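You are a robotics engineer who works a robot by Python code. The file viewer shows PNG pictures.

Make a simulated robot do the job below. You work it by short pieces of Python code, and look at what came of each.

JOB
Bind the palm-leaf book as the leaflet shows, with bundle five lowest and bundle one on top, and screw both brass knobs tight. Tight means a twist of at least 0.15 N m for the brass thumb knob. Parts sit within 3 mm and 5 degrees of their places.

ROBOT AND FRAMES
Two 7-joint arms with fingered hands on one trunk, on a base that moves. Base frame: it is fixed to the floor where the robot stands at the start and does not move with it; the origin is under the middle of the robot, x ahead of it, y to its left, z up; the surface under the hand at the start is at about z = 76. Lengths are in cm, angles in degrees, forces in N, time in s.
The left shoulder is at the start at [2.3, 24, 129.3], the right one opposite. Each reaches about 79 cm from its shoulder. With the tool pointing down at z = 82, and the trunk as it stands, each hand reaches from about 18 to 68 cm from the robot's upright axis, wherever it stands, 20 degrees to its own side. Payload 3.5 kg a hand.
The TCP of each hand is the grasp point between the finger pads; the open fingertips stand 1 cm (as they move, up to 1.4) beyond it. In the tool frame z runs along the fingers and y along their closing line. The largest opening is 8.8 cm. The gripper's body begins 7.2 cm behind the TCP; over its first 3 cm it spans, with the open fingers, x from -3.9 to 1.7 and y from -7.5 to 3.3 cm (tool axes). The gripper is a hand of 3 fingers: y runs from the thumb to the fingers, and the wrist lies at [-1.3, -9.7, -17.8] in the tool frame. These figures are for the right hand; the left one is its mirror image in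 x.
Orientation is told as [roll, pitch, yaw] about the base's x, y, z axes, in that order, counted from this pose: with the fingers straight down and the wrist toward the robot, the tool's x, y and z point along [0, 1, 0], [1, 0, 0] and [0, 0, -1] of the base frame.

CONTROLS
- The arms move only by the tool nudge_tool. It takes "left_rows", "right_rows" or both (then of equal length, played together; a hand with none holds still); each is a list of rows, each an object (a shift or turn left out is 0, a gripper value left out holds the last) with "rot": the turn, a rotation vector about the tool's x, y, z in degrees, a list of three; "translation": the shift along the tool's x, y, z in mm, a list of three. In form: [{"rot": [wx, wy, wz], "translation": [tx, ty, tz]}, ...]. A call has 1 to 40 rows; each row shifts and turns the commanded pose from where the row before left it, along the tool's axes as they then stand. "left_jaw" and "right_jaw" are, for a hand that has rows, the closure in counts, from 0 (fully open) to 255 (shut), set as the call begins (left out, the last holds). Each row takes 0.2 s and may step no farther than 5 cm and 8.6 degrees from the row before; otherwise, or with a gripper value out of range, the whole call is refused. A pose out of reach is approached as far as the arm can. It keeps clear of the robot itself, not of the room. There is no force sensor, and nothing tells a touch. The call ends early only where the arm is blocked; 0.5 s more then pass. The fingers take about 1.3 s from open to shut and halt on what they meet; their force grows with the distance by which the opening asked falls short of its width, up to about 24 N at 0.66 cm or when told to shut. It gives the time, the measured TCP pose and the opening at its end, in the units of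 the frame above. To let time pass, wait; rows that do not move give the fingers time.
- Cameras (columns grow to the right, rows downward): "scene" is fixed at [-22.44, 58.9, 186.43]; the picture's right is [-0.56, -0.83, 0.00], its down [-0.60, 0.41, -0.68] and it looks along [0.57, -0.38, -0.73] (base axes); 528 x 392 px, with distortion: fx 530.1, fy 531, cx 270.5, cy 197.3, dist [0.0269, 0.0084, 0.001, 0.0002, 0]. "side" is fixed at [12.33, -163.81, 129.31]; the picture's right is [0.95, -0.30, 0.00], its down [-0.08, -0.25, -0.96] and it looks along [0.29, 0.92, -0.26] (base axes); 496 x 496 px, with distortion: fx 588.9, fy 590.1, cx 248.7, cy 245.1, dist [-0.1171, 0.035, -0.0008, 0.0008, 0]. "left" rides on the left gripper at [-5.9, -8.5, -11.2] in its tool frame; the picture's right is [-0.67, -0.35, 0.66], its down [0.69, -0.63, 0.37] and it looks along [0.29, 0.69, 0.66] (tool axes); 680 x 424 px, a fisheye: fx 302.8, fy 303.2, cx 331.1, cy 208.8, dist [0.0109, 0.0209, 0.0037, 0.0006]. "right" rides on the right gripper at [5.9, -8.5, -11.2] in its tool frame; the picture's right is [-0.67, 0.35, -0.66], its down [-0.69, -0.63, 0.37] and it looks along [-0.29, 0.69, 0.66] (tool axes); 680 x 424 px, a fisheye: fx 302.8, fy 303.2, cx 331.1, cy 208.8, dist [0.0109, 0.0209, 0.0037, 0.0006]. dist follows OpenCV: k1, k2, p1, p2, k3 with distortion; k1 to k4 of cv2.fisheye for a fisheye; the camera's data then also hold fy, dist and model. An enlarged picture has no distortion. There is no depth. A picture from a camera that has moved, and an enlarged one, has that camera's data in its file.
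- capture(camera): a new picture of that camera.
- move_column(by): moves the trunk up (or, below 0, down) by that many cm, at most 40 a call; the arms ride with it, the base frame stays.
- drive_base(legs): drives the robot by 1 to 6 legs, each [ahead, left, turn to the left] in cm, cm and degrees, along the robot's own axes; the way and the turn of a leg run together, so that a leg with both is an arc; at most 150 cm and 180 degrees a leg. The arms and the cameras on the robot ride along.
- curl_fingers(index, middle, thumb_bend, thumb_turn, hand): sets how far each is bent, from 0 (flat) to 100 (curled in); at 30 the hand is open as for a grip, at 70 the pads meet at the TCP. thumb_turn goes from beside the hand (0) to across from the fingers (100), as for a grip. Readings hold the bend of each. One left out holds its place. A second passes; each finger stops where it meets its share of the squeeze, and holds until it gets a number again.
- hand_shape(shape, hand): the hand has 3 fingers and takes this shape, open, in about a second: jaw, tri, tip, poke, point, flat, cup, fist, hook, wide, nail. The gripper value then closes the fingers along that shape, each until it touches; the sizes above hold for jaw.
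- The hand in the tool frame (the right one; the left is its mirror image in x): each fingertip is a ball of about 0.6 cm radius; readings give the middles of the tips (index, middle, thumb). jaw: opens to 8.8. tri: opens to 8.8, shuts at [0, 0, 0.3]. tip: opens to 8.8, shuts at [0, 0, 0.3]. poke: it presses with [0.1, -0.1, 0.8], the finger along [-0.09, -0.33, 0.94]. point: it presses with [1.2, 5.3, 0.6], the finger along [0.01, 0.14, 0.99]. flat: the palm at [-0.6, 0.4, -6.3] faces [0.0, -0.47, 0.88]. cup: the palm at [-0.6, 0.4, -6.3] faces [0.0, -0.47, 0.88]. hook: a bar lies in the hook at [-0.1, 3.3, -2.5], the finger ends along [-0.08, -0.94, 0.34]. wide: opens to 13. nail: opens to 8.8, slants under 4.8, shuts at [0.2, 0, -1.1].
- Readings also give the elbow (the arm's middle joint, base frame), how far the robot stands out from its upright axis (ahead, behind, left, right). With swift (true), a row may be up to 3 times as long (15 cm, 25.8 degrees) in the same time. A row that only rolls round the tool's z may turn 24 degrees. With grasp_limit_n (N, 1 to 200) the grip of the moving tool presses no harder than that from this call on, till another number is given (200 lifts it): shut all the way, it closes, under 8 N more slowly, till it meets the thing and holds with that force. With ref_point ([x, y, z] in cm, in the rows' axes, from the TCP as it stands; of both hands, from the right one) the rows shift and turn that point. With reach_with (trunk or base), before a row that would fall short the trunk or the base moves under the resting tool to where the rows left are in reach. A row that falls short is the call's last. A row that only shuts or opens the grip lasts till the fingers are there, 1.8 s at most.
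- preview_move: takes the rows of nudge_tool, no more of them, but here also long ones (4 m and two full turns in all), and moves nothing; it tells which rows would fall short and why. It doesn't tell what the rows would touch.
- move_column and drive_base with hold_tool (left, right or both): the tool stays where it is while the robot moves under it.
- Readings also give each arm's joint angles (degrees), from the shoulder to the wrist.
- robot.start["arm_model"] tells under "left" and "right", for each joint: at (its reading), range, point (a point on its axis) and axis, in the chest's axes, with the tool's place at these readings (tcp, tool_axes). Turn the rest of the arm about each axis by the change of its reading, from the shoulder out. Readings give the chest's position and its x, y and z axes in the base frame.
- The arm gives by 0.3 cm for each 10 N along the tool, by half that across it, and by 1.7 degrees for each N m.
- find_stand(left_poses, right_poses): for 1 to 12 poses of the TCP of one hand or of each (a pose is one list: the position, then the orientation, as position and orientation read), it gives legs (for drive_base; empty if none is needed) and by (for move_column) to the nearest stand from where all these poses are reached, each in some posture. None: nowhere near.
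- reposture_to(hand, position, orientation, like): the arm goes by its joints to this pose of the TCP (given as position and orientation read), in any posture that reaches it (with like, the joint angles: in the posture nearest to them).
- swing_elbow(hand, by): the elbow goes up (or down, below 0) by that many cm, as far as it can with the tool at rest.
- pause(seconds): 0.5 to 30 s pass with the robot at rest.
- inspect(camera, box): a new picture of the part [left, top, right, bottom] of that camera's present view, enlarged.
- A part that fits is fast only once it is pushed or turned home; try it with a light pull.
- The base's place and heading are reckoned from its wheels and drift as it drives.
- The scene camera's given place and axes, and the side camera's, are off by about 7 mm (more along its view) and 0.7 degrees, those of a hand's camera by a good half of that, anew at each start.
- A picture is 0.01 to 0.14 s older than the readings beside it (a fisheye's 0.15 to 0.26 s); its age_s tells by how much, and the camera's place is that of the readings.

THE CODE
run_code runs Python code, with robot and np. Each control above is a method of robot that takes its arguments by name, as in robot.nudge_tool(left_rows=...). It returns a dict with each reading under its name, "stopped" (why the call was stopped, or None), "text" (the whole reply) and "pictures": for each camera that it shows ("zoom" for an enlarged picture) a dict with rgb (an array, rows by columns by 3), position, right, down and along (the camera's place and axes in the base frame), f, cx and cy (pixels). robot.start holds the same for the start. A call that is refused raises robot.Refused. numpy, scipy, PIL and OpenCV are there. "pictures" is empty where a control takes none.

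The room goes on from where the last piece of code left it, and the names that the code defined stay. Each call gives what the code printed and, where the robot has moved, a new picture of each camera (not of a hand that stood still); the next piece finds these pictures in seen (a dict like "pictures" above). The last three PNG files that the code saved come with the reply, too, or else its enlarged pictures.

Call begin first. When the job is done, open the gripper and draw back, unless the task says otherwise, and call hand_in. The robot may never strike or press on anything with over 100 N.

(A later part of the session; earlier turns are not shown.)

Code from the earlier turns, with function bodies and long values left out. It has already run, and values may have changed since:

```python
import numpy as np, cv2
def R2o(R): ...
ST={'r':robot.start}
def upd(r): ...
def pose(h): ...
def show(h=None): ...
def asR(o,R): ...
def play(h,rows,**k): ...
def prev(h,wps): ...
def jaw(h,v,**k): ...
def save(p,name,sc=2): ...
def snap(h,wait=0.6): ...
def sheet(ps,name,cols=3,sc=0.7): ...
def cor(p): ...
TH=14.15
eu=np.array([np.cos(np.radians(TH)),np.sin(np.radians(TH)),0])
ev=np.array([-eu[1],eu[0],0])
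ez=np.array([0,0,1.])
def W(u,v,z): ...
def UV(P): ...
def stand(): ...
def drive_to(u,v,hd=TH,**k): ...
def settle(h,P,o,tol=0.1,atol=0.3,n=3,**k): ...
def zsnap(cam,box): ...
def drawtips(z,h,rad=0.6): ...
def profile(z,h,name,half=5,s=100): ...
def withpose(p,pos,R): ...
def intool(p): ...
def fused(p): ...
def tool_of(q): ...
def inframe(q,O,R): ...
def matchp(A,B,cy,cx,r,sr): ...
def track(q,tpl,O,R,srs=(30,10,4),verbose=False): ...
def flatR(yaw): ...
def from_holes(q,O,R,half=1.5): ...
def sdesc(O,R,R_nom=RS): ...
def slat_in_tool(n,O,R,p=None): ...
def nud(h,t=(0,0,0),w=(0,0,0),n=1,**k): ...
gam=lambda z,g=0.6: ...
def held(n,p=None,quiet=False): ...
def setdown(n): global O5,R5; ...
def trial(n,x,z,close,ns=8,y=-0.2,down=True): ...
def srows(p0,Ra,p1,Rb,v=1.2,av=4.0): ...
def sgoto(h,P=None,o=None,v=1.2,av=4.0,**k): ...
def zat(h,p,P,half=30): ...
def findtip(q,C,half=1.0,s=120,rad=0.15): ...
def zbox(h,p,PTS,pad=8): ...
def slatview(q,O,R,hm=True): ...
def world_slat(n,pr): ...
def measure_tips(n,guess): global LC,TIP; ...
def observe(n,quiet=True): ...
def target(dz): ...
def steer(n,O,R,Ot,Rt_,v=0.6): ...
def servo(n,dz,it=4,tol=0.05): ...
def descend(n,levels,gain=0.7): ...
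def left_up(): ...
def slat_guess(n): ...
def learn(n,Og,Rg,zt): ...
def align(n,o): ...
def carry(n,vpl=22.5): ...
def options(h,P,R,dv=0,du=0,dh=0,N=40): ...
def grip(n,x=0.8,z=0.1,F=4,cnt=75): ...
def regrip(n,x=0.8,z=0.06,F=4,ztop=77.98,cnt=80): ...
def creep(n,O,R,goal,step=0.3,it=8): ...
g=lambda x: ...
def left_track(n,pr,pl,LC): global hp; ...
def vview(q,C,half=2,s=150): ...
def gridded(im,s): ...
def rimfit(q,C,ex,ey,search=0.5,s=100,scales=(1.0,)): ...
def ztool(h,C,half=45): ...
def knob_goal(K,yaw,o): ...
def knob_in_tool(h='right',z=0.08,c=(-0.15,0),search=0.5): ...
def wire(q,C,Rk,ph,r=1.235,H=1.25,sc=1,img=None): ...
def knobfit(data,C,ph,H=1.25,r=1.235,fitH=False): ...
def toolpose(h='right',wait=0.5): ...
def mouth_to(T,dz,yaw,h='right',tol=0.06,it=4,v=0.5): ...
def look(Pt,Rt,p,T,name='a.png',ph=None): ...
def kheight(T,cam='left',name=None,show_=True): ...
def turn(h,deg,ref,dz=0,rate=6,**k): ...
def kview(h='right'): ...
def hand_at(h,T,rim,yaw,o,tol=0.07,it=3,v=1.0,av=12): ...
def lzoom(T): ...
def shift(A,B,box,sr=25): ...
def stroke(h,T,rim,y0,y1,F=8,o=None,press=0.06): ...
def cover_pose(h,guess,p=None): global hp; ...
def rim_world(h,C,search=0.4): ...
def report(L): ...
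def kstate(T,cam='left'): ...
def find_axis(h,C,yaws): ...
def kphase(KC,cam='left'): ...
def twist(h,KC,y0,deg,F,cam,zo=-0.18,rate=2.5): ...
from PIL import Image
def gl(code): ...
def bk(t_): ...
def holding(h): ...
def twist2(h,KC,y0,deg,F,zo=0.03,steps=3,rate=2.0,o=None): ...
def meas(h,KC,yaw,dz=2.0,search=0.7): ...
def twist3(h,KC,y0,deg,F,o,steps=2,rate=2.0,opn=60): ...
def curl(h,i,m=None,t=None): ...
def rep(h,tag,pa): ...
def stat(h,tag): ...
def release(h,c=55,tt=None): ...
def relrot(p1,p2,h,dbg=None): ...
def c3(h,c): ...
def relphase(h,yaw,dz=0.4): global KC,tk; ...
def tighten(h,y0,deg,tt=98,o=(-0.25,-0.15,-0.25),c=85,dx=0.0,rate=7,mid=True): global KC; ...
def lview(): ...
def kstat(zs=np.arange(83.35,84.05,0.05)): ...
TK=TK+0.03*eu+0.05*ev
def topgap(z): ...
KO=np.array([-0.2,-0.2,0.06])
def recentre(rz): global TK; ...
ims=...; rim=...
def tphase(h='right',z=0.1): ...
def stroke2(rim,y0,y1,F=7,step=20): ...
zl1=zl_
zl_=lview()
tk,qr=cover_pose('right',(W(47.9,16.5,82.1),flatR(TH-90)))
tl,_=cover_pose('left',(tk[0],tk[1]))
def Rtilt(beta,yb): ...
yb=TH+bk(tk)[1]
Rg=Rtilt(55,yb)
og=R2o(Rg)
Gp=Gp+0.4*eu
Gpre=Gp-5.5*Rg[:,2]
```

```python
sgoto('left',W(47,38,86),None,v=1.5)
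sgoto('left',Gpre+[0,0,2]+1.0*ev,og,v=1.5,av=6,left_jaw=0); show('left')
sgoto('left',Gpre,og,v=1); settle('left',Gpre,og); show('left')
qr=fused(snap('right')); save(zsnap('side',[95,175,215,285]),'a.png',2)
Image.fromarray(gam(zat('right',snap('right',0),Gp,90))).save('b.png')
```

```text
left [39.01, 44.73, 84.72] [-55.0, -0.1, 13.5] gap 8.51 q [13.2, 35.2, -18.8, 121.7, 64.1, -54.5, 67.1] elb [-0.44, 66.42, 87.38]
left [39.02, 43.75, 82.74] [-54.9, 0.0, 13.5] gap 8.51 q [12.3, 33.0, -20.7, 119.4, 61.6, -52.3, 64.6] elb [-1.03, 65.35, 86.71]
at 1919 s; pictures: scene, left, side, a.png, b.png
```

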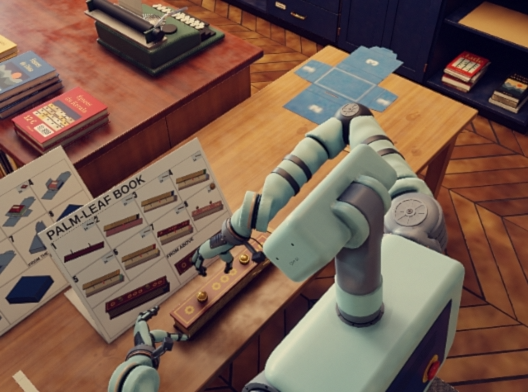

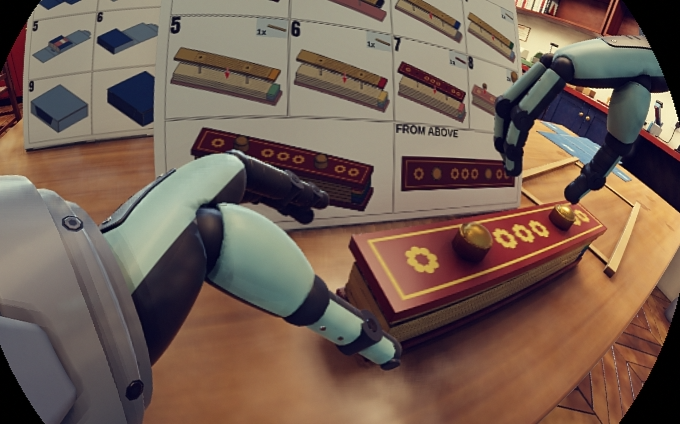

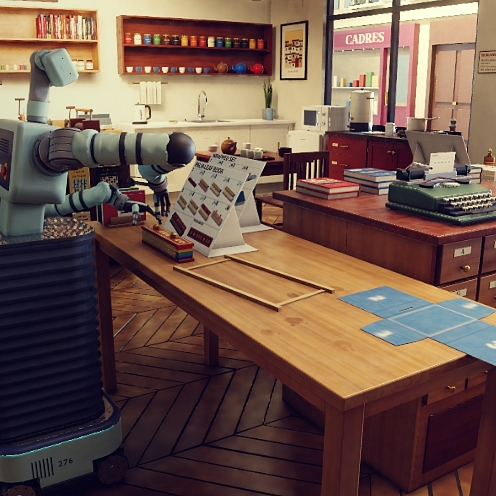

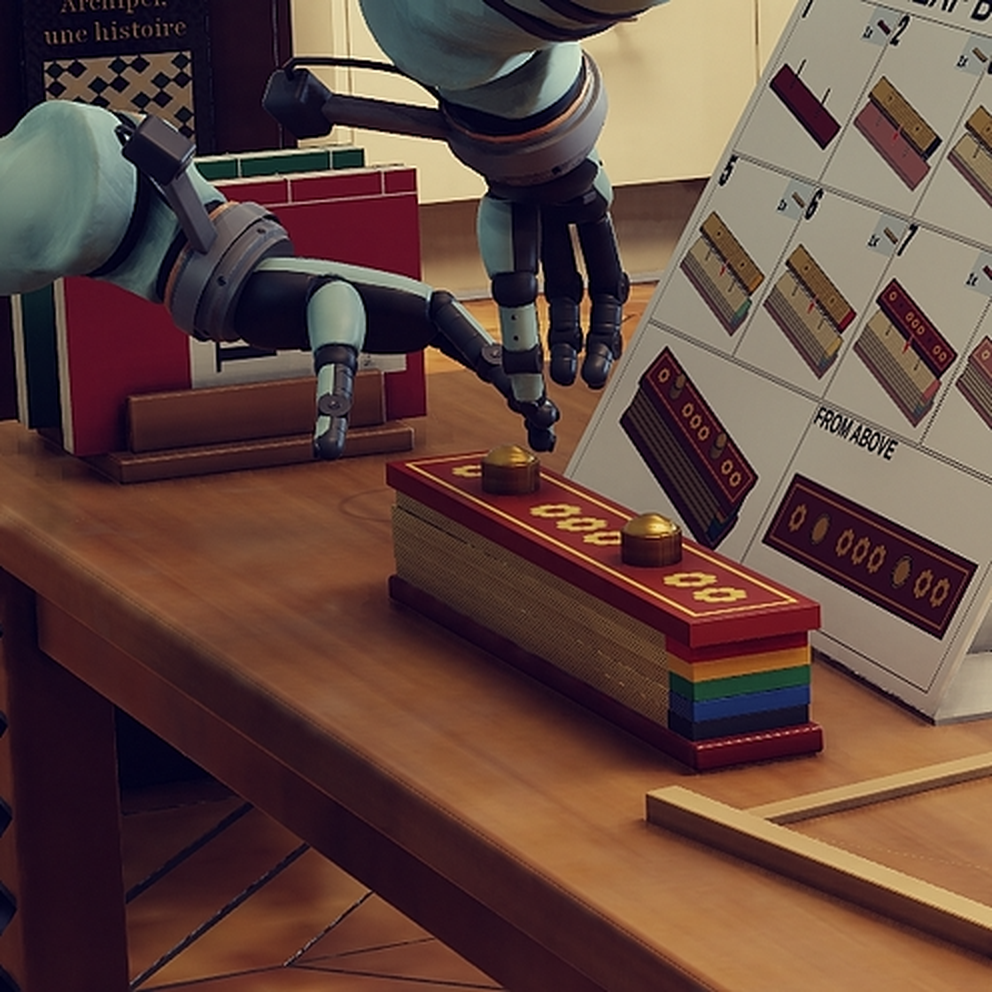

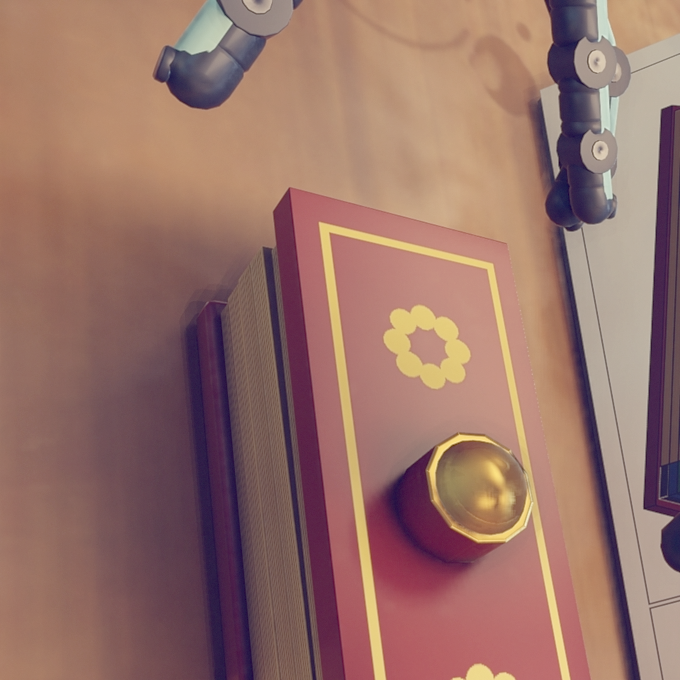

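```python
sgoto('left',Gp,og,v=0.7); show('left'); print(ST['r']['left_fingertips'])
upd(robot.pause(seconds=0.5))
sheet([zsnap('side',[110,190,190,270]),gam(zat('right',snap('right',0),Gp,90))],'a.png',2,1)
```

```text
left [40.24, 39.3, 79.73] [-55.1, 0.0, 13.4] gap 8.51 q [12.7, 24.4, -25.1, 114.1, 53.3, -50.6, 62.8] elb [0.09, 61.42, 84.64]
[[-0.45, 4.83, 0.28], [0.98, 5.01, 0.32], [-0.02, -5.04, 0.08]]
at 1922 s; pictures: scene, left, side, a.png
```

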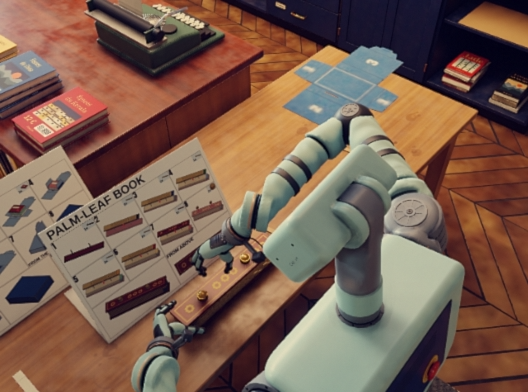

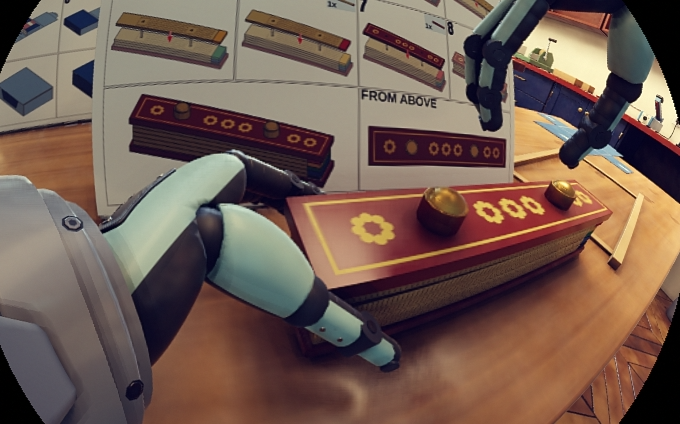

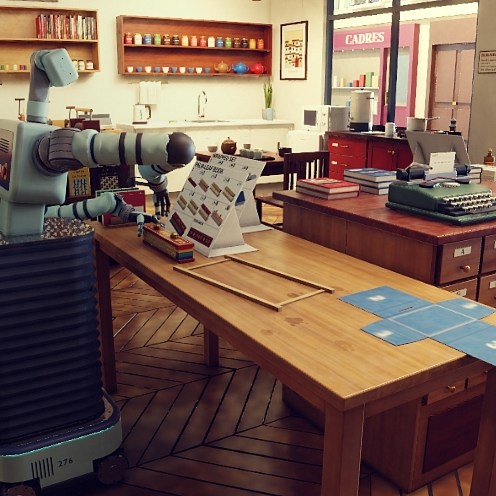

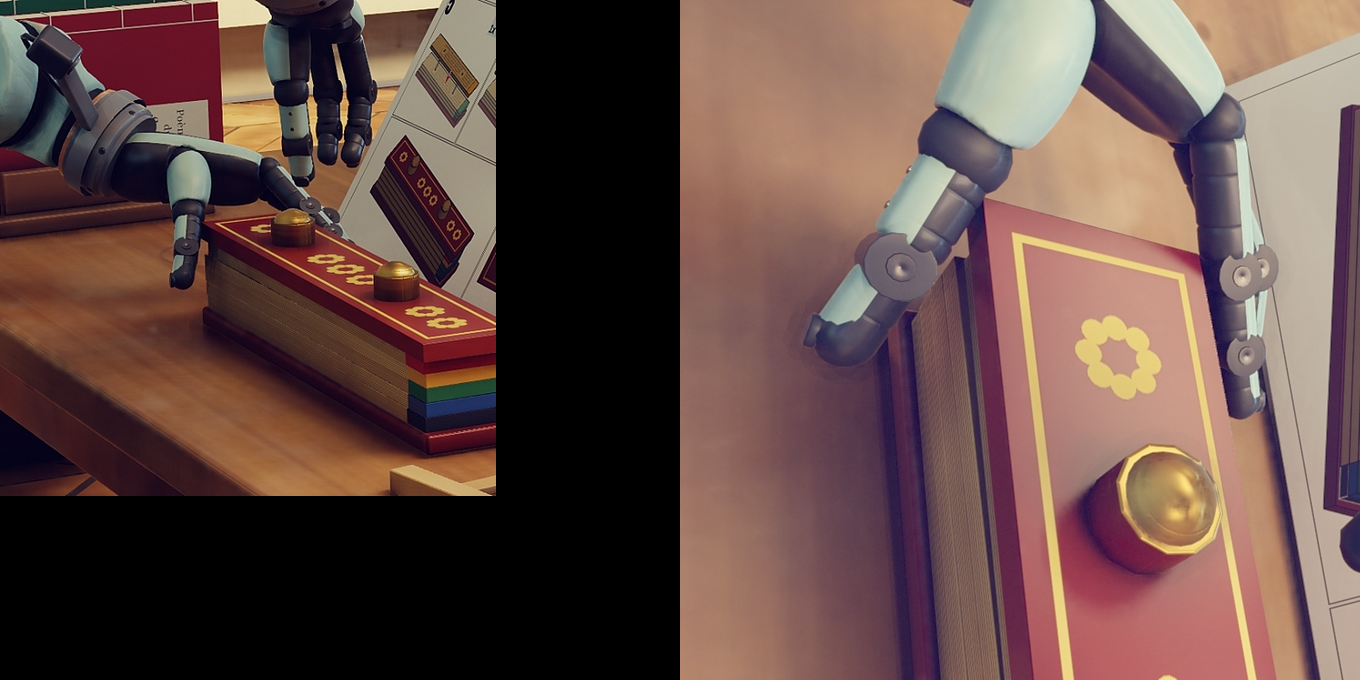

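```python
sgoto('left',Gp-[0,0,0.6],og,v=0.5)
jaw('left',255,grasp_limit_n=8); upd(robot.pause(seconds=0.8)); print(ST['r']['left_fingertips'],ST['r']['left_bend'])
im1=gam(zat('right',snap('right',0),Gp,70))
ft=np.array(ST['r']['left_fingertips'])
if min(ft[0,1],ft[1,1])-ft[2,1]>5.2:
    jaw('left',255,grasp_limit_n=16); upd(robot.pause(seconds=1.0)); print(ST['r']['left_fingertips'],ST['r']['left_bend'])
tk,qr=cover_pose('right',(tk[0],tk[1])); print(bk(tk)); show('left')
sheet([im1,gam(zat('left',snap('left',0),W(45.3,24,79.5),90))],'a.png',2,1)
```

```text
[[-0.48, 4.65, 0.34], [0.86, 2.8, 0.3], [0.02, -4.8, 0.11]] [32.0, 50.0, 33.0, 98.0]
[[-0.43, 3.0, 0.36], [0.93, 2.39, 0.43], [-0.04, -3.29, 0.31]] [48.0, 53.0, 44.0, 99.0]
(array([48.05, 16.13, 82.21]), np.float64(-1.01), (19, 19, 0.082, 0))
left [40.06, 39.33, 79.07] [-55.2, -0.3, 13.9] gap 4.32 q [11.8, 23.9, -25.4, 113.5, 52.1, -49.0, 61.6] elb [0.22, 60.85, 84.08]
at 1927 s; pictures: scene, left, side, a.png
```

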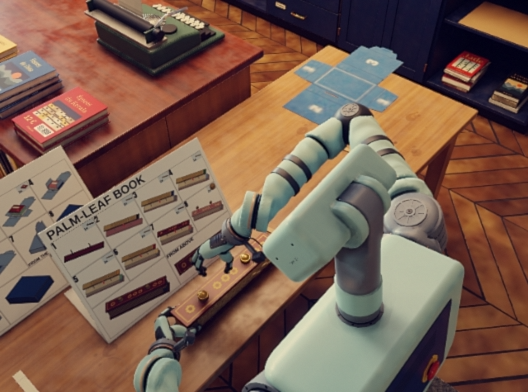

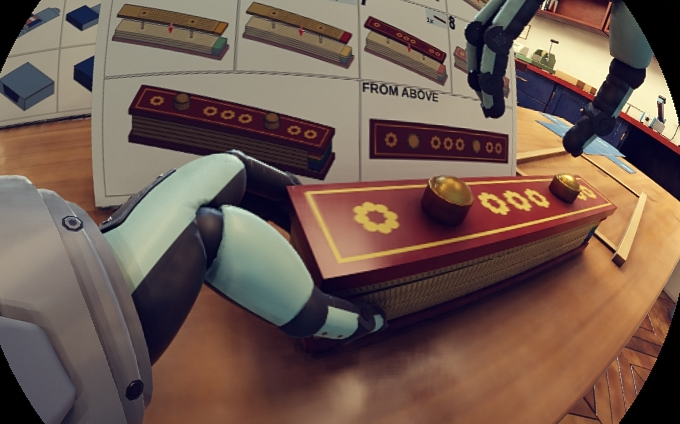

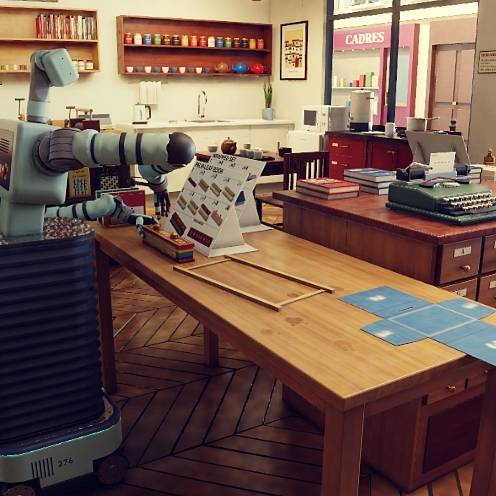

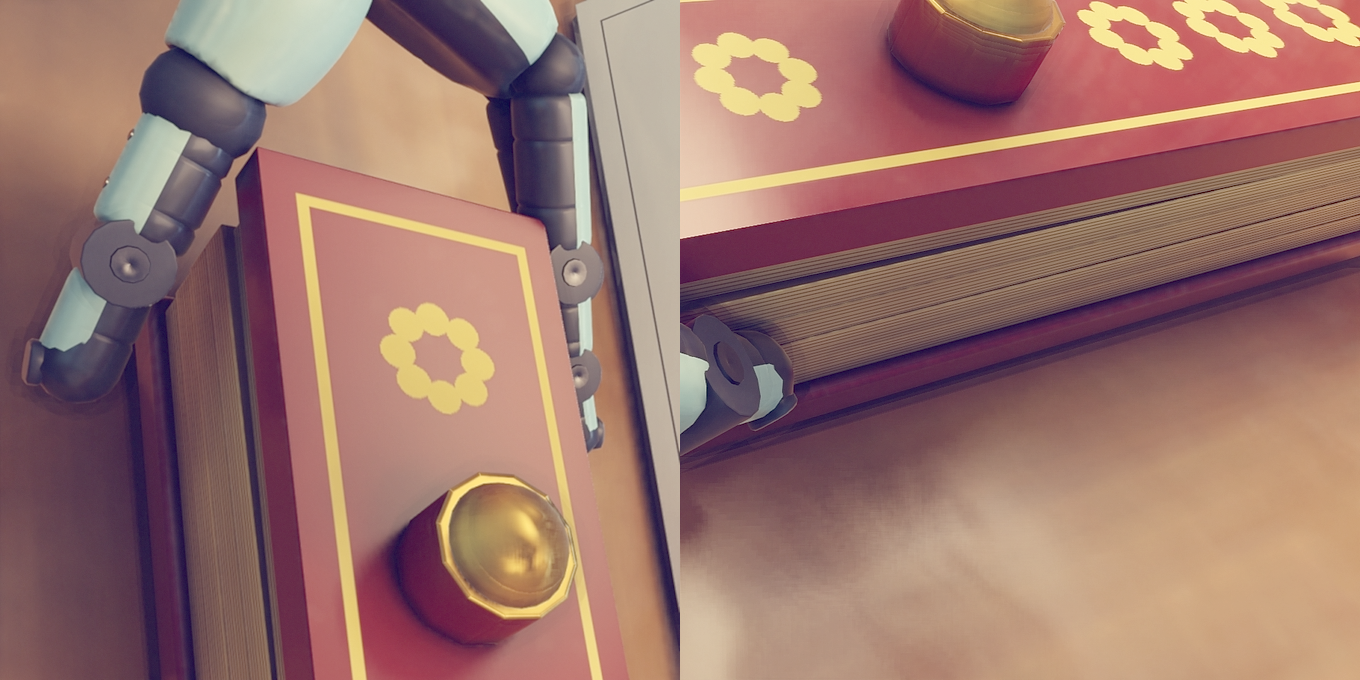

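```python
KC=tk[0]+tk[1]@np.array([-7.0,0,0]); KC[2]=83.44
jaw('right',110,grasp_limit_n=16)
sgoto('right',KC+[0,0,3],TH+38,v=1.2,av=6)
X_,ph_,v_=meas('right',KC,TH+38,dz=0.4); KC=X_.copy(); show()
LOG=[]
for k_ in range(2):
    ims,g_,M_=tighten('right',TH+38,22,dx=-0.2,o=(-0.25,0.0,-0.25),tt=99,rate=6); print('GAIN',g_,M_,'left',ST['r']['left_fingertips'],'\n'); LOG.append((g_,round(M_,3)))
show(); Image.fromarray(kview('right')).save('a.png')
```

```text
rim [48.01 23.15 83.44] phase 14.0 2.9
left [40.05, 39.38, 79.09] [-55.2, -0.3, 13.9] gap 4.26 q [11.8, 23.8, -25.4, 113.5, 52.0, -49.0, 61.6] elb [-0.23, 60.95, 84.33]
right [41.03, 34.26, 83.79] [0.2, -0.1, 52.0] gap 4.85 q [82.6, 46.3, -86.5, 120.4, 57.3, -68.8, 89.2] elb [41.61, -1.48, 109.44]
start phase 14.0 3.0 [48.09 23.21 83.44] knob in tool [-0.23  0.02 -0.27] thumb [0.04, -2.28, 0.28]
closed [[0.75, 1.62, 0.39], [-0.85, 1.47, 0.39], [0.2, -1.64, 0.3]]
turned [[0.75, 1.62, 0.39], [-0.95, 1.45, 0.42], [0.25, -1.7, 0.38]]
released: phase 12.0 3.0 off [-0.03 -0.06] spring-back [0.017, -0.041, -0.052, -0.033, 0.109, 0.061] 0.21 readings [ 0.1 -0.1 -0. ] [0.05 0.12 0.03] knob in tool [-0.03  0.01 -0.17] TORQUE -0.029 [[0.47, 3.0, 0.42], [-0.86, 2.17, 0.28], [0.09, -2.34, 0.32]]
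early picture [-0.129, -0.456, 0.166, -0.058, 0.09, 0.055] 0.21
GAIN -2.0 -0.02891064595941008 left [[-0.56, 2.59, 0.42], [1.06, 2.22, 0.52], [-0.03, -3.28, 0.28]] 

start phase 12.0 3.0 [47.93 23.22 83.44] knob in tool [-0.3  -0.01 -0.23] thumb [0.06, -2.31, 0.34]
closed [[0.69, 1.43, 0.36], [-0.89, 1.47, 0.42], [0.16, -1.7, 0.34]]
turned [[0.69, 1.43, 0.36], [-0.93, 1.55, 0.34], [0.31, -1.58, 0.34]]
released: phase 26.0 2.8 off [ 0.03 -0.11] spring-back [0.193, -0.148, 0.051, -0.134, 0.022, 0.056] 0.21 readings [ 0.3 -0.2  0.1] [-0.1  -0.06 -0.  ] knob in tool [-0.3  -0.02 -0.22] TORQUE 0.036 [[0.57, 2.98, 0.26], [-0.96, 2.19, 0.31], [0.18, -2.19, 0.23]]
early picture [0.152, 0.115, 2.126, -0.147, 0.075, 0.068] 0.51
GAIN 14.0 0.036082769547230845 left [[-0.45, 2.56, 0.39], [1.06, 2.22, 0.52], [-0.03, -3.28, 0.28]] 

left [39.97, 39.26, 79.11] [-55.3, -0.4, 13.9] gap 4.19 q [11.8, 23.9, -25.5, 113.2, 52.2, -48.7, 61.3] elb [-0.43, 61.03, 84.66]
right [40.68, 34.27, 83.19] [0.3, 0.0, 30.0] gap 3.7 q [80.7, 39.6, -85.7, 120.3, 60.9, -92.5, 119.6] elb [41.75, 1.61, 107.46]
at 1956 s; pictures: scene, right, side, a.png
```

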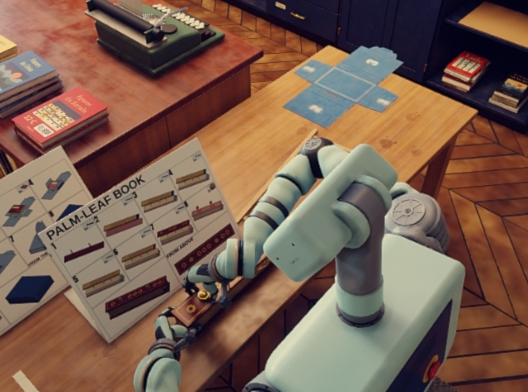

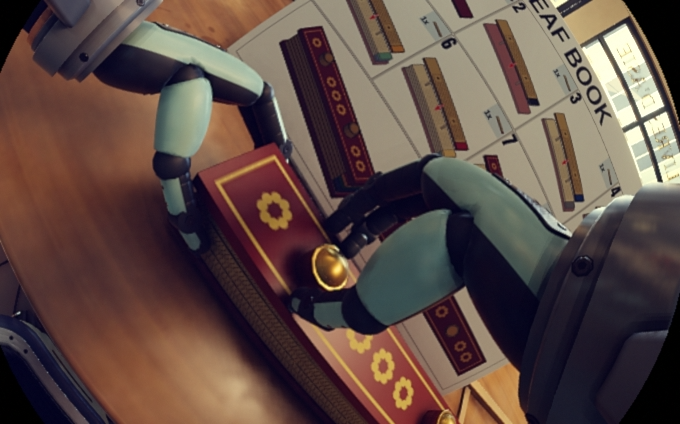

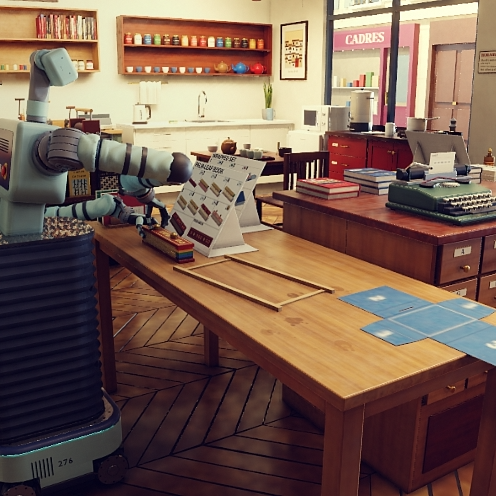

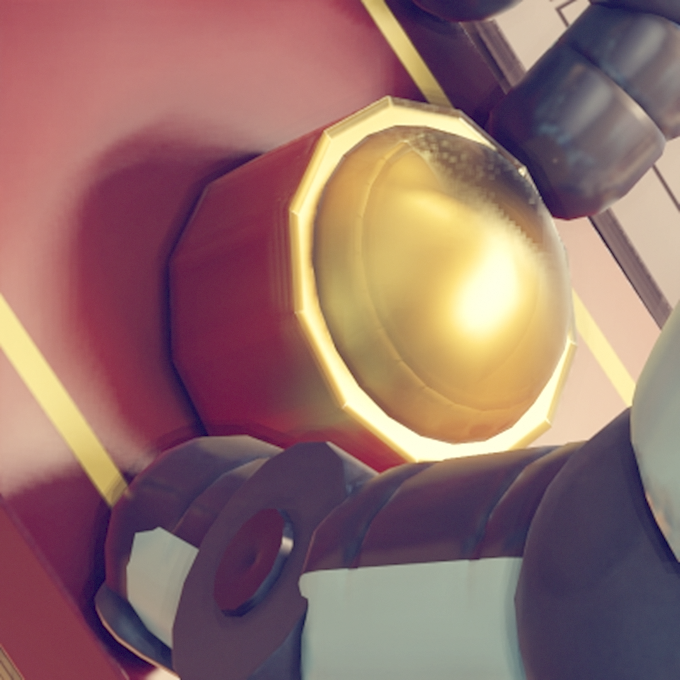

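```python
def longtwist(y0,n,step=16,dx=-0.04,o=(-0.25,0.0,-0.25),h='right'):
    global KC
    upd(robot.curl_fingers(index=53,middle=53,thumb_bend=53,thumb_turn=99,hand=h)); oo=np.array(o,float)
    hand_at(h,KC,0,y0,oo); z0,X0,ph,sc0,v0=rim_world(h,KC,0.45)
    if sc0>1.8: KC=X0.copy(); hand_at(h,KC,0,y0,oo,it=2)
    c3(h,62); c3(h,85); gs=[]
    _,X1,ph1,sc1,_=rim_world(h,KC,0.35); gs.append((ph1-ph+15)%30-15); ph=ph1
    for i in range(n):
        if not holding(h): print('grip lost',ST['r'][h+'_fingertips']); break
        play(h,[{'rot':[0,0,step/3],'translation':[dx*10/3,0,0]}]*3,ref_point=[float(a) for a in oo])
        _,X1,ph1,sc1,_=rim_world(h,KC,0.35); g=(ph1-ph+5)%30-5; ph=ph1; gs.append(g)
        if g<7: break
    print('gains',[float(g) for g in gs],ST['r'][h+'_fingertips']); X,ph,M=release(h)
    if np.linalg.norm(X-KC)<0.65: KC=X.copy()
    return gs,M
for k_ in range(3):
    gs,M_=longtwist(TH+74,4)
    if gs[-1]<7 or M_>0.12: break
print(ST['r']['left_fingertips'],UV(KC)); Image.fromarray(kview('right')).save('a.png')
```

```text
gains [0.0, 18.0, 18.0, 14.0, 16.0] [[0.71, 1.5, 0.45], [-0.95, 1.01, -0.04], [-0.07, -1.78, 0.31]]
released: phase 4.0 2.9 off [-0.22  0.07] spring-back [0.025, 0.044, -0.045, 0.172, -0.016, 0.043] 0.41 readings [ 0.1  0.  -0. ] [ 0.17 -0.13 -0.03] knob in tool [ 0.12 -0.2  -0.22] TORQUE -0.048 [[0.57, 3.06, 0.41], [-0.99, 2.29, 0.24], [0.09, -2.32, 0.32]]
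gains [6.0, 20.0, 14.0, 18.0, 14.0] [[0.61, 1.4, 0.47], [-0.99, 1.58, 0.31], [0.42, -1.53, 0.3]]
released: phase 16.0 2.9 off [-0.08 -0.14] spring-back [0.08, -0.038, 0.054, -0.113, 0.011, 0.056] 0.19 readings [0. 0. 0.] [-0.12 -0.05  0.17] knob in tool [-0.47 -0.13 -0.18] TORQUE 0.045 [[0.59, 2.98, 0.34], [-1.0, 2.22, 0.31], [0.14, -2.25, 0.34]]
gains [0.0, 12.0, 12.0, 14.0, 14.0] [[0.55, 1.44, 0.35], [-0.85, 1.17, 0.08], [-0.35, -1.72, 0.27]]
released: phase 8.0 2.9 off [-0.24  0.25] spring-back [0.078, 0.069, 0.056, 0.144, -0.05, 0.045] 0.06 readings [0.2 0.  0.1] [ 0.21 -0.08  0.16] knob in tool [ 0.09 -0.28 -0.2 ] TORQUE 0.009 [[0.55, 2.99, 0.35], [-0.84, 2.25, 0.35], [0.11, -2.38, 0.34]]
[[-0.5, 2.53, 0.43], [1.02, 2.25, 0.49], [-0.02, -3.29, 0.32]] [47.78 23.25 83.44]
at 2013 s; pictures: scene, right, side, a.png
```

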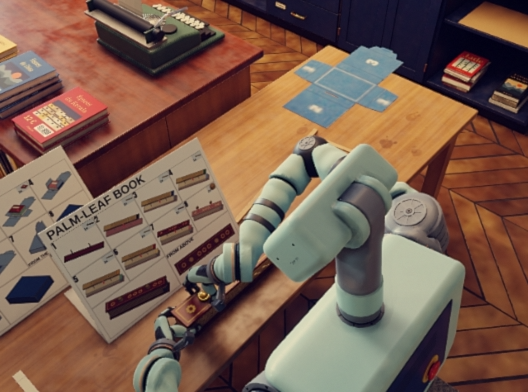

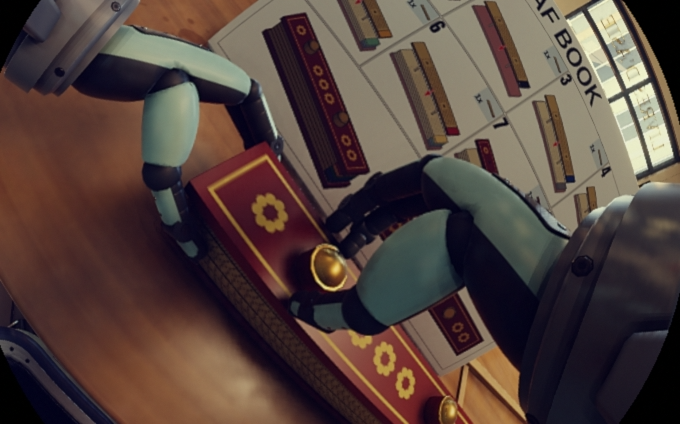

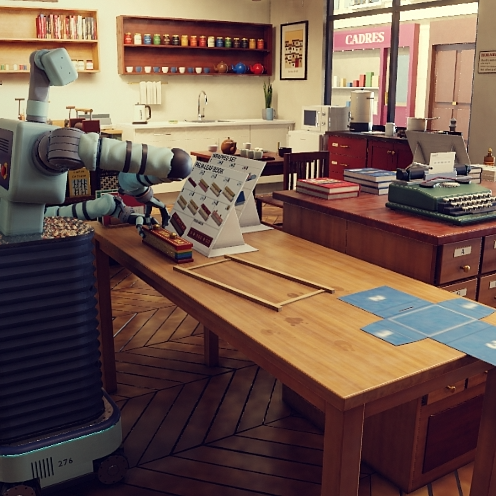

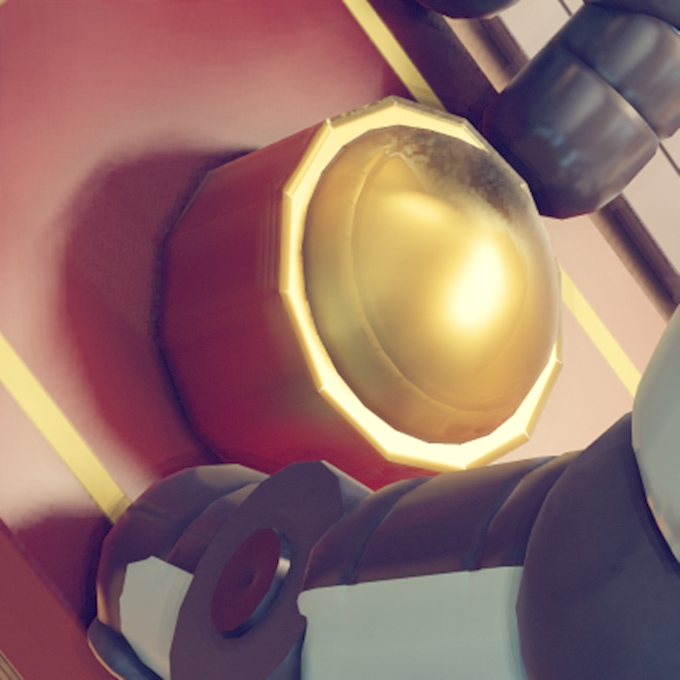

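```python
for k_ in range(3):
    gs,M_=longtwist(TH+58,3,dx=-0.08,o=(-0.28,0.0,-0.25))
    if gs[-1]<7 or M_>0.12: break
print(ST['r']['left_fingertips'],UV(KC)); Image.fromarray(kview('right')).save('a.png')
```

```text
gains [0.0, 4.0] [[0.63, 1.37, 0.43], [-0.85, 1.59, 0.29], [0.37, -1.5, 0.34]]
released: phase 12.0 3.0 off [-0.01  0.  ] spring-back [0.021, -0.114, 0.05, -0.155, -0.0, -0.022] 0.11 readings [-0.  -0.1  0.1] [-0.03  0.17  0.01] knob in tool [-0.16 -0.06 -0.2 ] TORQUE 0.035 [[0.51, 3.03, 0.37], [-0.9, 2.22, 0.21], [0.19, -2.32, 0.24]]
[[-0.5, 2.53, 0.43], [1.02, 2.25, 0.49], [0.05, -3.25, 0.32]] [47.91 23.15 83.44]
at 2028 s; pictures: scene, right, side, a.png
```

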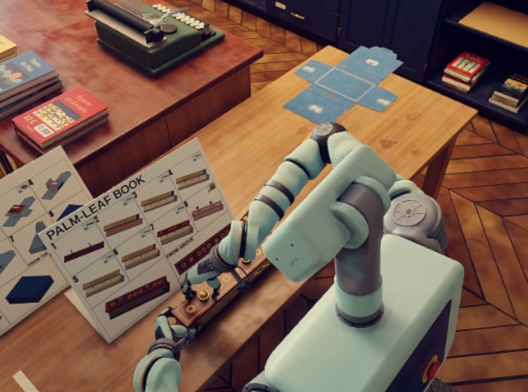

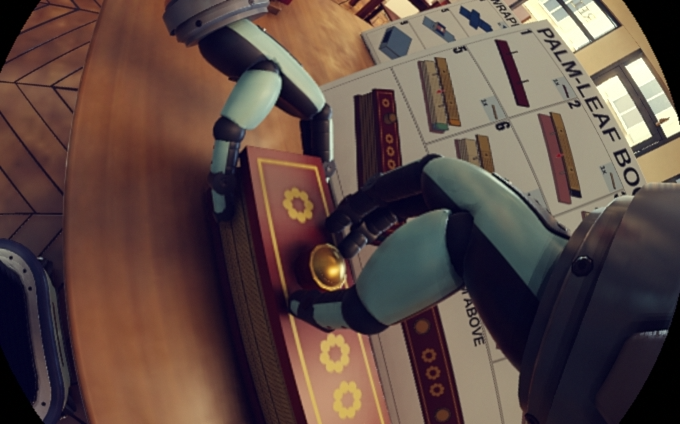

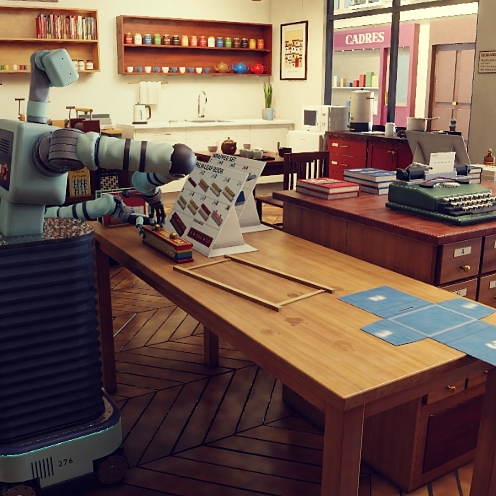

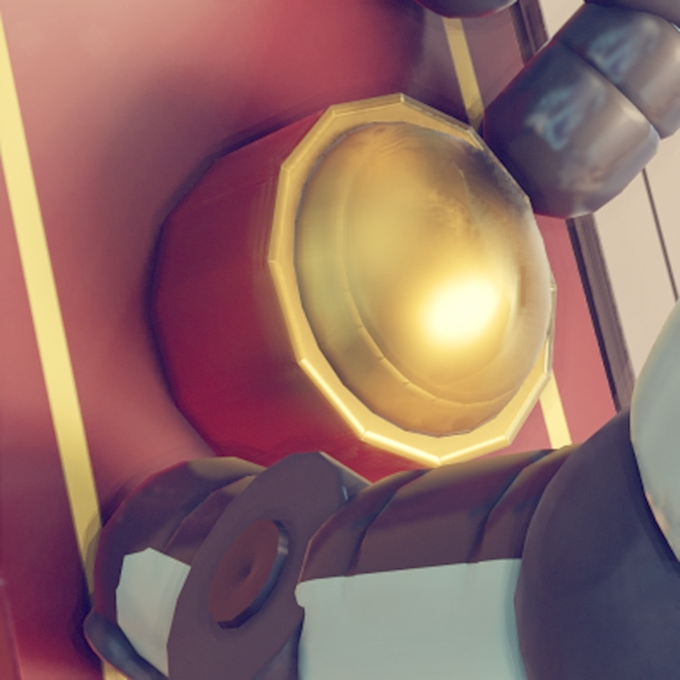

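```python
jaw('right',110,grasp_limit_n=200)
def longtwist(y0,n,step=8,dx=-0.1,o=(-0.28,0.0,-0.27),h='right',stop=2):
    global KC
    upd(robot.curl_fingers(index=53,middle=53,thumb_bend=53,thumb_turn=99,hand=h)); oo=np.array(o,float)
    hand_at(h,KC,0,y0,oo); z0,X0,ph,sc0,v0=rim_world(h,KC,0.45)
    if sc0>1.8: KC=X0.copy(); hand_at(h,KC,0,y0,oo,it=2)
    c3(h,62); c3(h,85); gs=[]
    _,X1,ph1,sc1,_=rim_world(h,KC,0.35); gs.append((ph1-ph+12)%30-12); ph=ph1; ft=[ST['r'][h+'_fingertips']]
    for i in range(n):
        if not holding(h): print('grip lost',ST['r'][h+'_fingertips']); break
        play(h,[{'rot':[0,0,step],'translation':[dx*10,0,0]}],ref_point=[float(a) for a in oo])
        _,X1,ph1,sc1,_=rim_world(h,KC,0.35); g=(ph1-ph+7)%30-7; ph=ph1; gs.append(g); ft.append(ST['r'][h+'_fingertips'])
    print('gains',[float(g) for g in gs],ft[0],ft[-1]); X,ph,M=release(h)
    if np.linalg.norm(X-KC)<0.65: KC=X.copy()
    return gs,M
for k_ in range(3):
    gs,M_=longtwist(TH+36,3); print('left',ST['r']['left_fingertips'],np.round(UV(KC),2),'\n')
Image.fromarray(kview('right')).save('a.png')
```

```text
gains [2.0, 8.0, 12.0, 8.0] [[0.68, 1.38, 0.24], [-1.07, 1.52, 0.34], [0.38, -1.6, 0.28]] [[0.64, 1.26, 0.33], [-0.75, 1.35, 0.19], [0.57, -1.67, 0.28]]
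released: phase 12.0 2.9 off [-0.11 -0.07] spring-back [-0.139, -0.112, 0.241, -0.273, 0.028, 0.043] 0.13 readings [-0.2 -0.2  0.3] [-0.34  0.02 -0.01] knob in tool [-0.16 -0.14 -0.24] TORQUE 0.171 [[0.51, 2.98, 0.3], [-1.03, 2.21, 0.26], [0.15, -2.36, 0.34]]
left [[-0.55, 2.62, 0.43], [1.02, 2.25, 0.49], [-0.01, -3.36, 0.27]] [47.88 23.07 83.44] 

gains [0.0, 4.0, 6.0, 2.0] [[0.7, 1.46, 0.39], [-0.96, 1.53, 0.34], [0.14, -1.72, 0.35]] [[0.73, 1.45, 0.41], [-0.89, 1.28, 0.3], [-0.11, -1.71, 0.27]]
released: phase 26.0 2.9 off [-0.17  0.17] spring-back [-0.084, 0.005, 0.081, 0.134, -0.033, 0.079] 0.11 readings [-0.1  0.1 -0. ] [ 0.32 -0.1   0.01] knob in tool [ 0.26 -0.17 -0.25] TORQUE 0.038 [[0.5, 3.06, 0.15], [-0.92, 2.21, 0.33], [0.1, -2.33, 0.2]]
left [[-0.4, 2.6, 0.41], [0.92, 2.36, 0.49], [-0.09, -3.17, 0.32]] [47.77 23.17 83.44] 

gains [-2.0, 10.0, 10.0, 8.0] [[0.74, 1.28, 0.29], [-0.92, 1.6, 0.45], [0.04, -1.63, 0.3]] [[0.74, 1.28, 0.29], [-0.83, 1.51, 0.33], [0.31, -1.56, 0.25]]
released: phase 22.0 3.0 off [-0.1  -0.06] spring-back [-0.005, -0.079, 0.258, -0.26, 0.036, 0.064] 0.28 readings [ 0.  -0.1  0.2] [-0.39  0.17  0.15] knob in tool [-0.42 -0.04 -0.22] TORQUE 0.169 [[0.58, 2.96, 0.37], [-0.89, 2.16, 0.29], [0.17, -2.27, 0.16]]
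left [[-0.39, 2.6, 0.3], [0.92, 2.36, 0.49], [-0.09, -3.17, 0.32]] [47.86 23.04 83.44]
at 2074 s; pictures: scene, right, side, a.png
```

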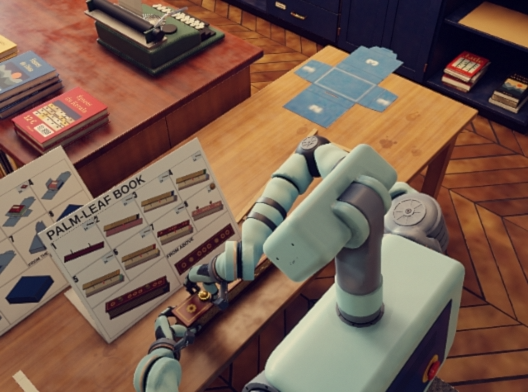

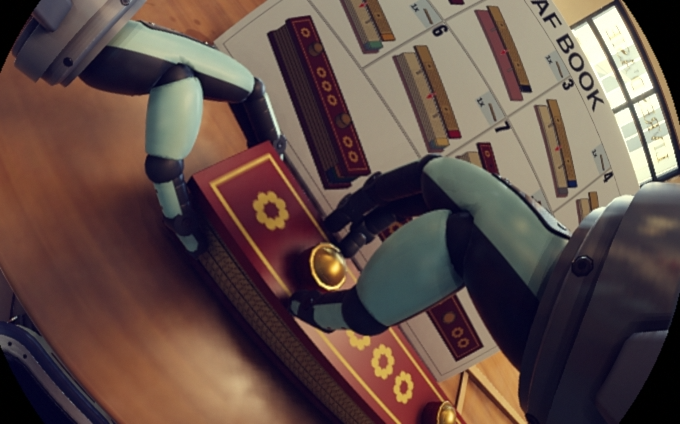

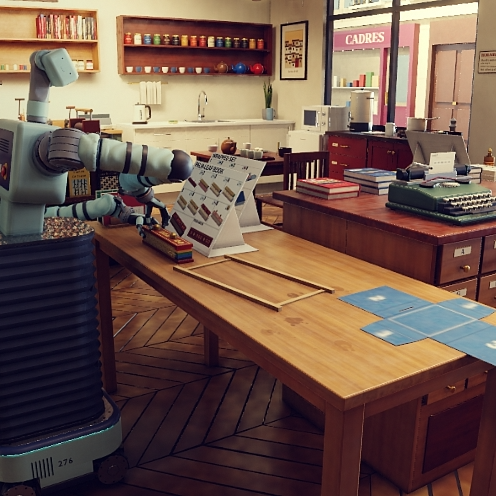

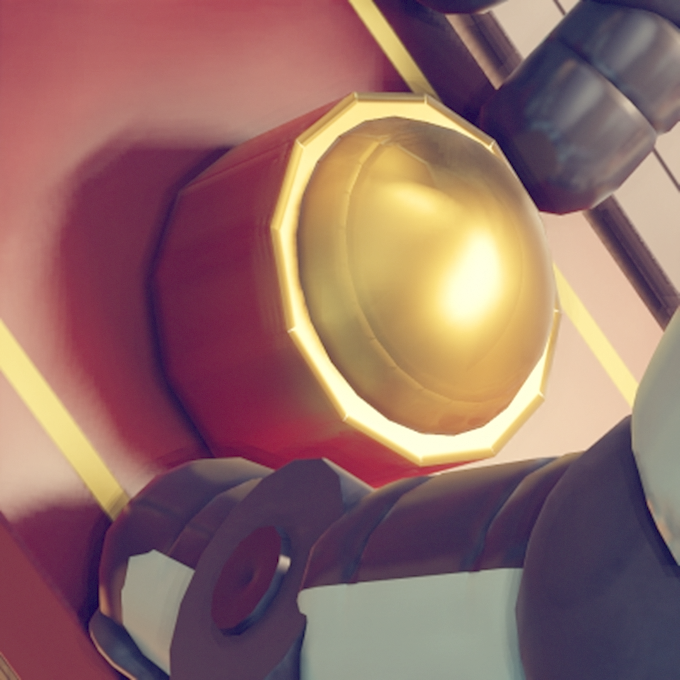

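```python
def release(h,c=55,tt=None):
    p=snap(h,0.6); k={} if tt is None else {'thumb_turn':tt}
    upd(robot.curl_fingers(index=48,middle=c,thumb_bend=c,hand=h,**k)); pc=snap(h,0.8); x,err,n=relrot(p,pc,h); z2,X2,ph2,sc2,v2=rim_world(h,KC,0.6)
    Pt,Rt=tool_of(fused(p)); kt=Rt.T@(X2-Pt); Mz=(x[2]+0.37*x[3])/1.7
    print('   released: phase',ph2,'%.1f'%sc2,'off',np.round(UV(X2)-UV(KC),2)[:2],'spring-back',np.round(x,2).tolist(),'%.2f'%err,'knob in tool',np.round(kt,2),'TORQUE %.3f'%Mz); return X2,ph2,Mz
def tighten(h,y0,deg,tt=99,o=(-0.3,0.0,-0.27),c=85,dx=-0.35,rate=8):
    global KC
    upd(robot.curl_fingers(index=54,middle=54,thumb_bend=54,thumb_turn=tt,hand=h)); oo=np.array(o,float)
    hand_at(h,KC,0,y0,oo); z0,X0,ph0,sc0,v0=rim_world(h,KC,0.45)
    if sc0>1.8: KC=X0.copy(); hand_at(h,KC,0,y0,oo,it=3,tol=0.06)
    Pt,Rt,_=toolpose(h,0.5); print('start phase',ph0,'%.1f'%sc0,np.round(UV(KC),2),'knob in tool',np.round(Rt.T@(KC-Pt),2))
    c3(h,62); c3(h,c); f0=ST['r'][h+'_fingertips']
    if holding(h):
        n=int(np.ceil(deg/rate)); play(h,[{'rot':[0,0,deg/n],'translation':[dx*10/n,0,0]}]*n,ref_point=[float(a) for a in oo])
    print('   closed',[f[:2] for f in f0],'turned',[f[:2] for f in ST['r'][h+'_fingertips']])
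    X,ph,M=release(h)
    if np.linalg.norm(X-KC)<0.65: KC=X.copy()
    g=(ph-ph0+4)%30-4; print('   GAIN',g); return float(g),round(float(M),3)
jaw('left',255,grasp_limit_n=22); upd(robot.pause(seconds=1)); print(ST['r']['left_fingertips'])
X_,ph_,v_=meas('right',KC,TH+30,dz=0); KC=X_.copy()
LOG=[]
for k_ in range(4): LOG.append(tighten('right',TH+30,16,o=(-0.35,0,-0.27),dx=-0.35))
print(LOG,ST['r']['left_fingertips']); Image.fromarray(kview('right')).save('a.png')
```

```text
[[-0.38, 2.52, 0.42], [0.88, 2.31, 0.5], [-0.09, -3.17, 0.32]]
rim [47.86 23.01 83.44] phase 22.0 2.5
start phase 22.0 3.2 [47.82 23.01 83.44] knob in tool [-0.17  0.   -0.18]
   closed [[0.57, 1.51], [-1.13, 1.43], [0.48, -1.51]] turned [[0.69, 1.44], [-1.08, 1.46], [0.48, -1.51]]
   released: phase 28.0 2.9 off [-0.02 -0.13] spring-back [0.0, -0.21, 0.2, -0.31, 0.02, 0.04] 0.31 knob in tool [-0.37 -0.16 -0.24] TORQUE 0.047
   GAIN 6.0
start phase 28.0 3.0 [47.81 23.01 83.44] knob in tool [-0.46 -0.15 -0.26]
   closed [[0.5, 1.04], [-1.03, 1.69], [0.32, -1.4]] turned [[0.52, 1.01], [-0.9, 1.67], [0.54, -1.34]]
   released: phase 14.0 2.9 off [-0.06 -0.25] spring-back [0.01, -0.23, 0.35, -0.46, -0.04, -0.01] 0.33 knob in tool [-0.76 -0.27 -0.26] TORQUE 0.106
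   GAIN 16.0
start phase 14.0 3.0 [47.9  22.78 83.44] knob in tool [-0.26  0.07 -0.26]
   closed [[0.68, 1.44], [-0.96, 1.63], [0.09, -1.55]] turned [[0.59, 1.43], [-0.89, 1.55], [0.34, -1.62]]
   released: phase 4.0 2.9 off [ 0.   -0.08] spring-back [-0.09, -0.17, 0.36, -0.35, 0.04, 0.03] 0.08 knob in tool [-0.31 -0.07 -0.27] TORQUE 0.138
   GAIN 20.0
start phase 4.0 3.3 [47.88 22.84 83.44] knob in tool [-0.3  -0.01 -0.27]
   closed [[0.59, 1.46], [-1.18, 1.52], [0.44, -1.51]] turned [[0.67, 1.29], [-0.87, 1.5], [0.48, -1.5]]
   released: phase 10.0 2.7 off [ 0.09 -0.02] spring-back [-0.04, -0.19, 0.37, -0.34, 0.06, 0.01] 0.31 knob in tool [-0.25  0.08 -0.19] TORQUE 0.145
   GAIN 6.0
[(6.0, 0.047), (16.0, 0.106), (20.0, 0.138), (6.0, 0.145)] [[-0.51, 2.58, 0.38], [0.77, 2.29, 0.51], [-0.25, -3.18, 0.33]]
at 2131 s; pictures: scene, right, side, a.png
```

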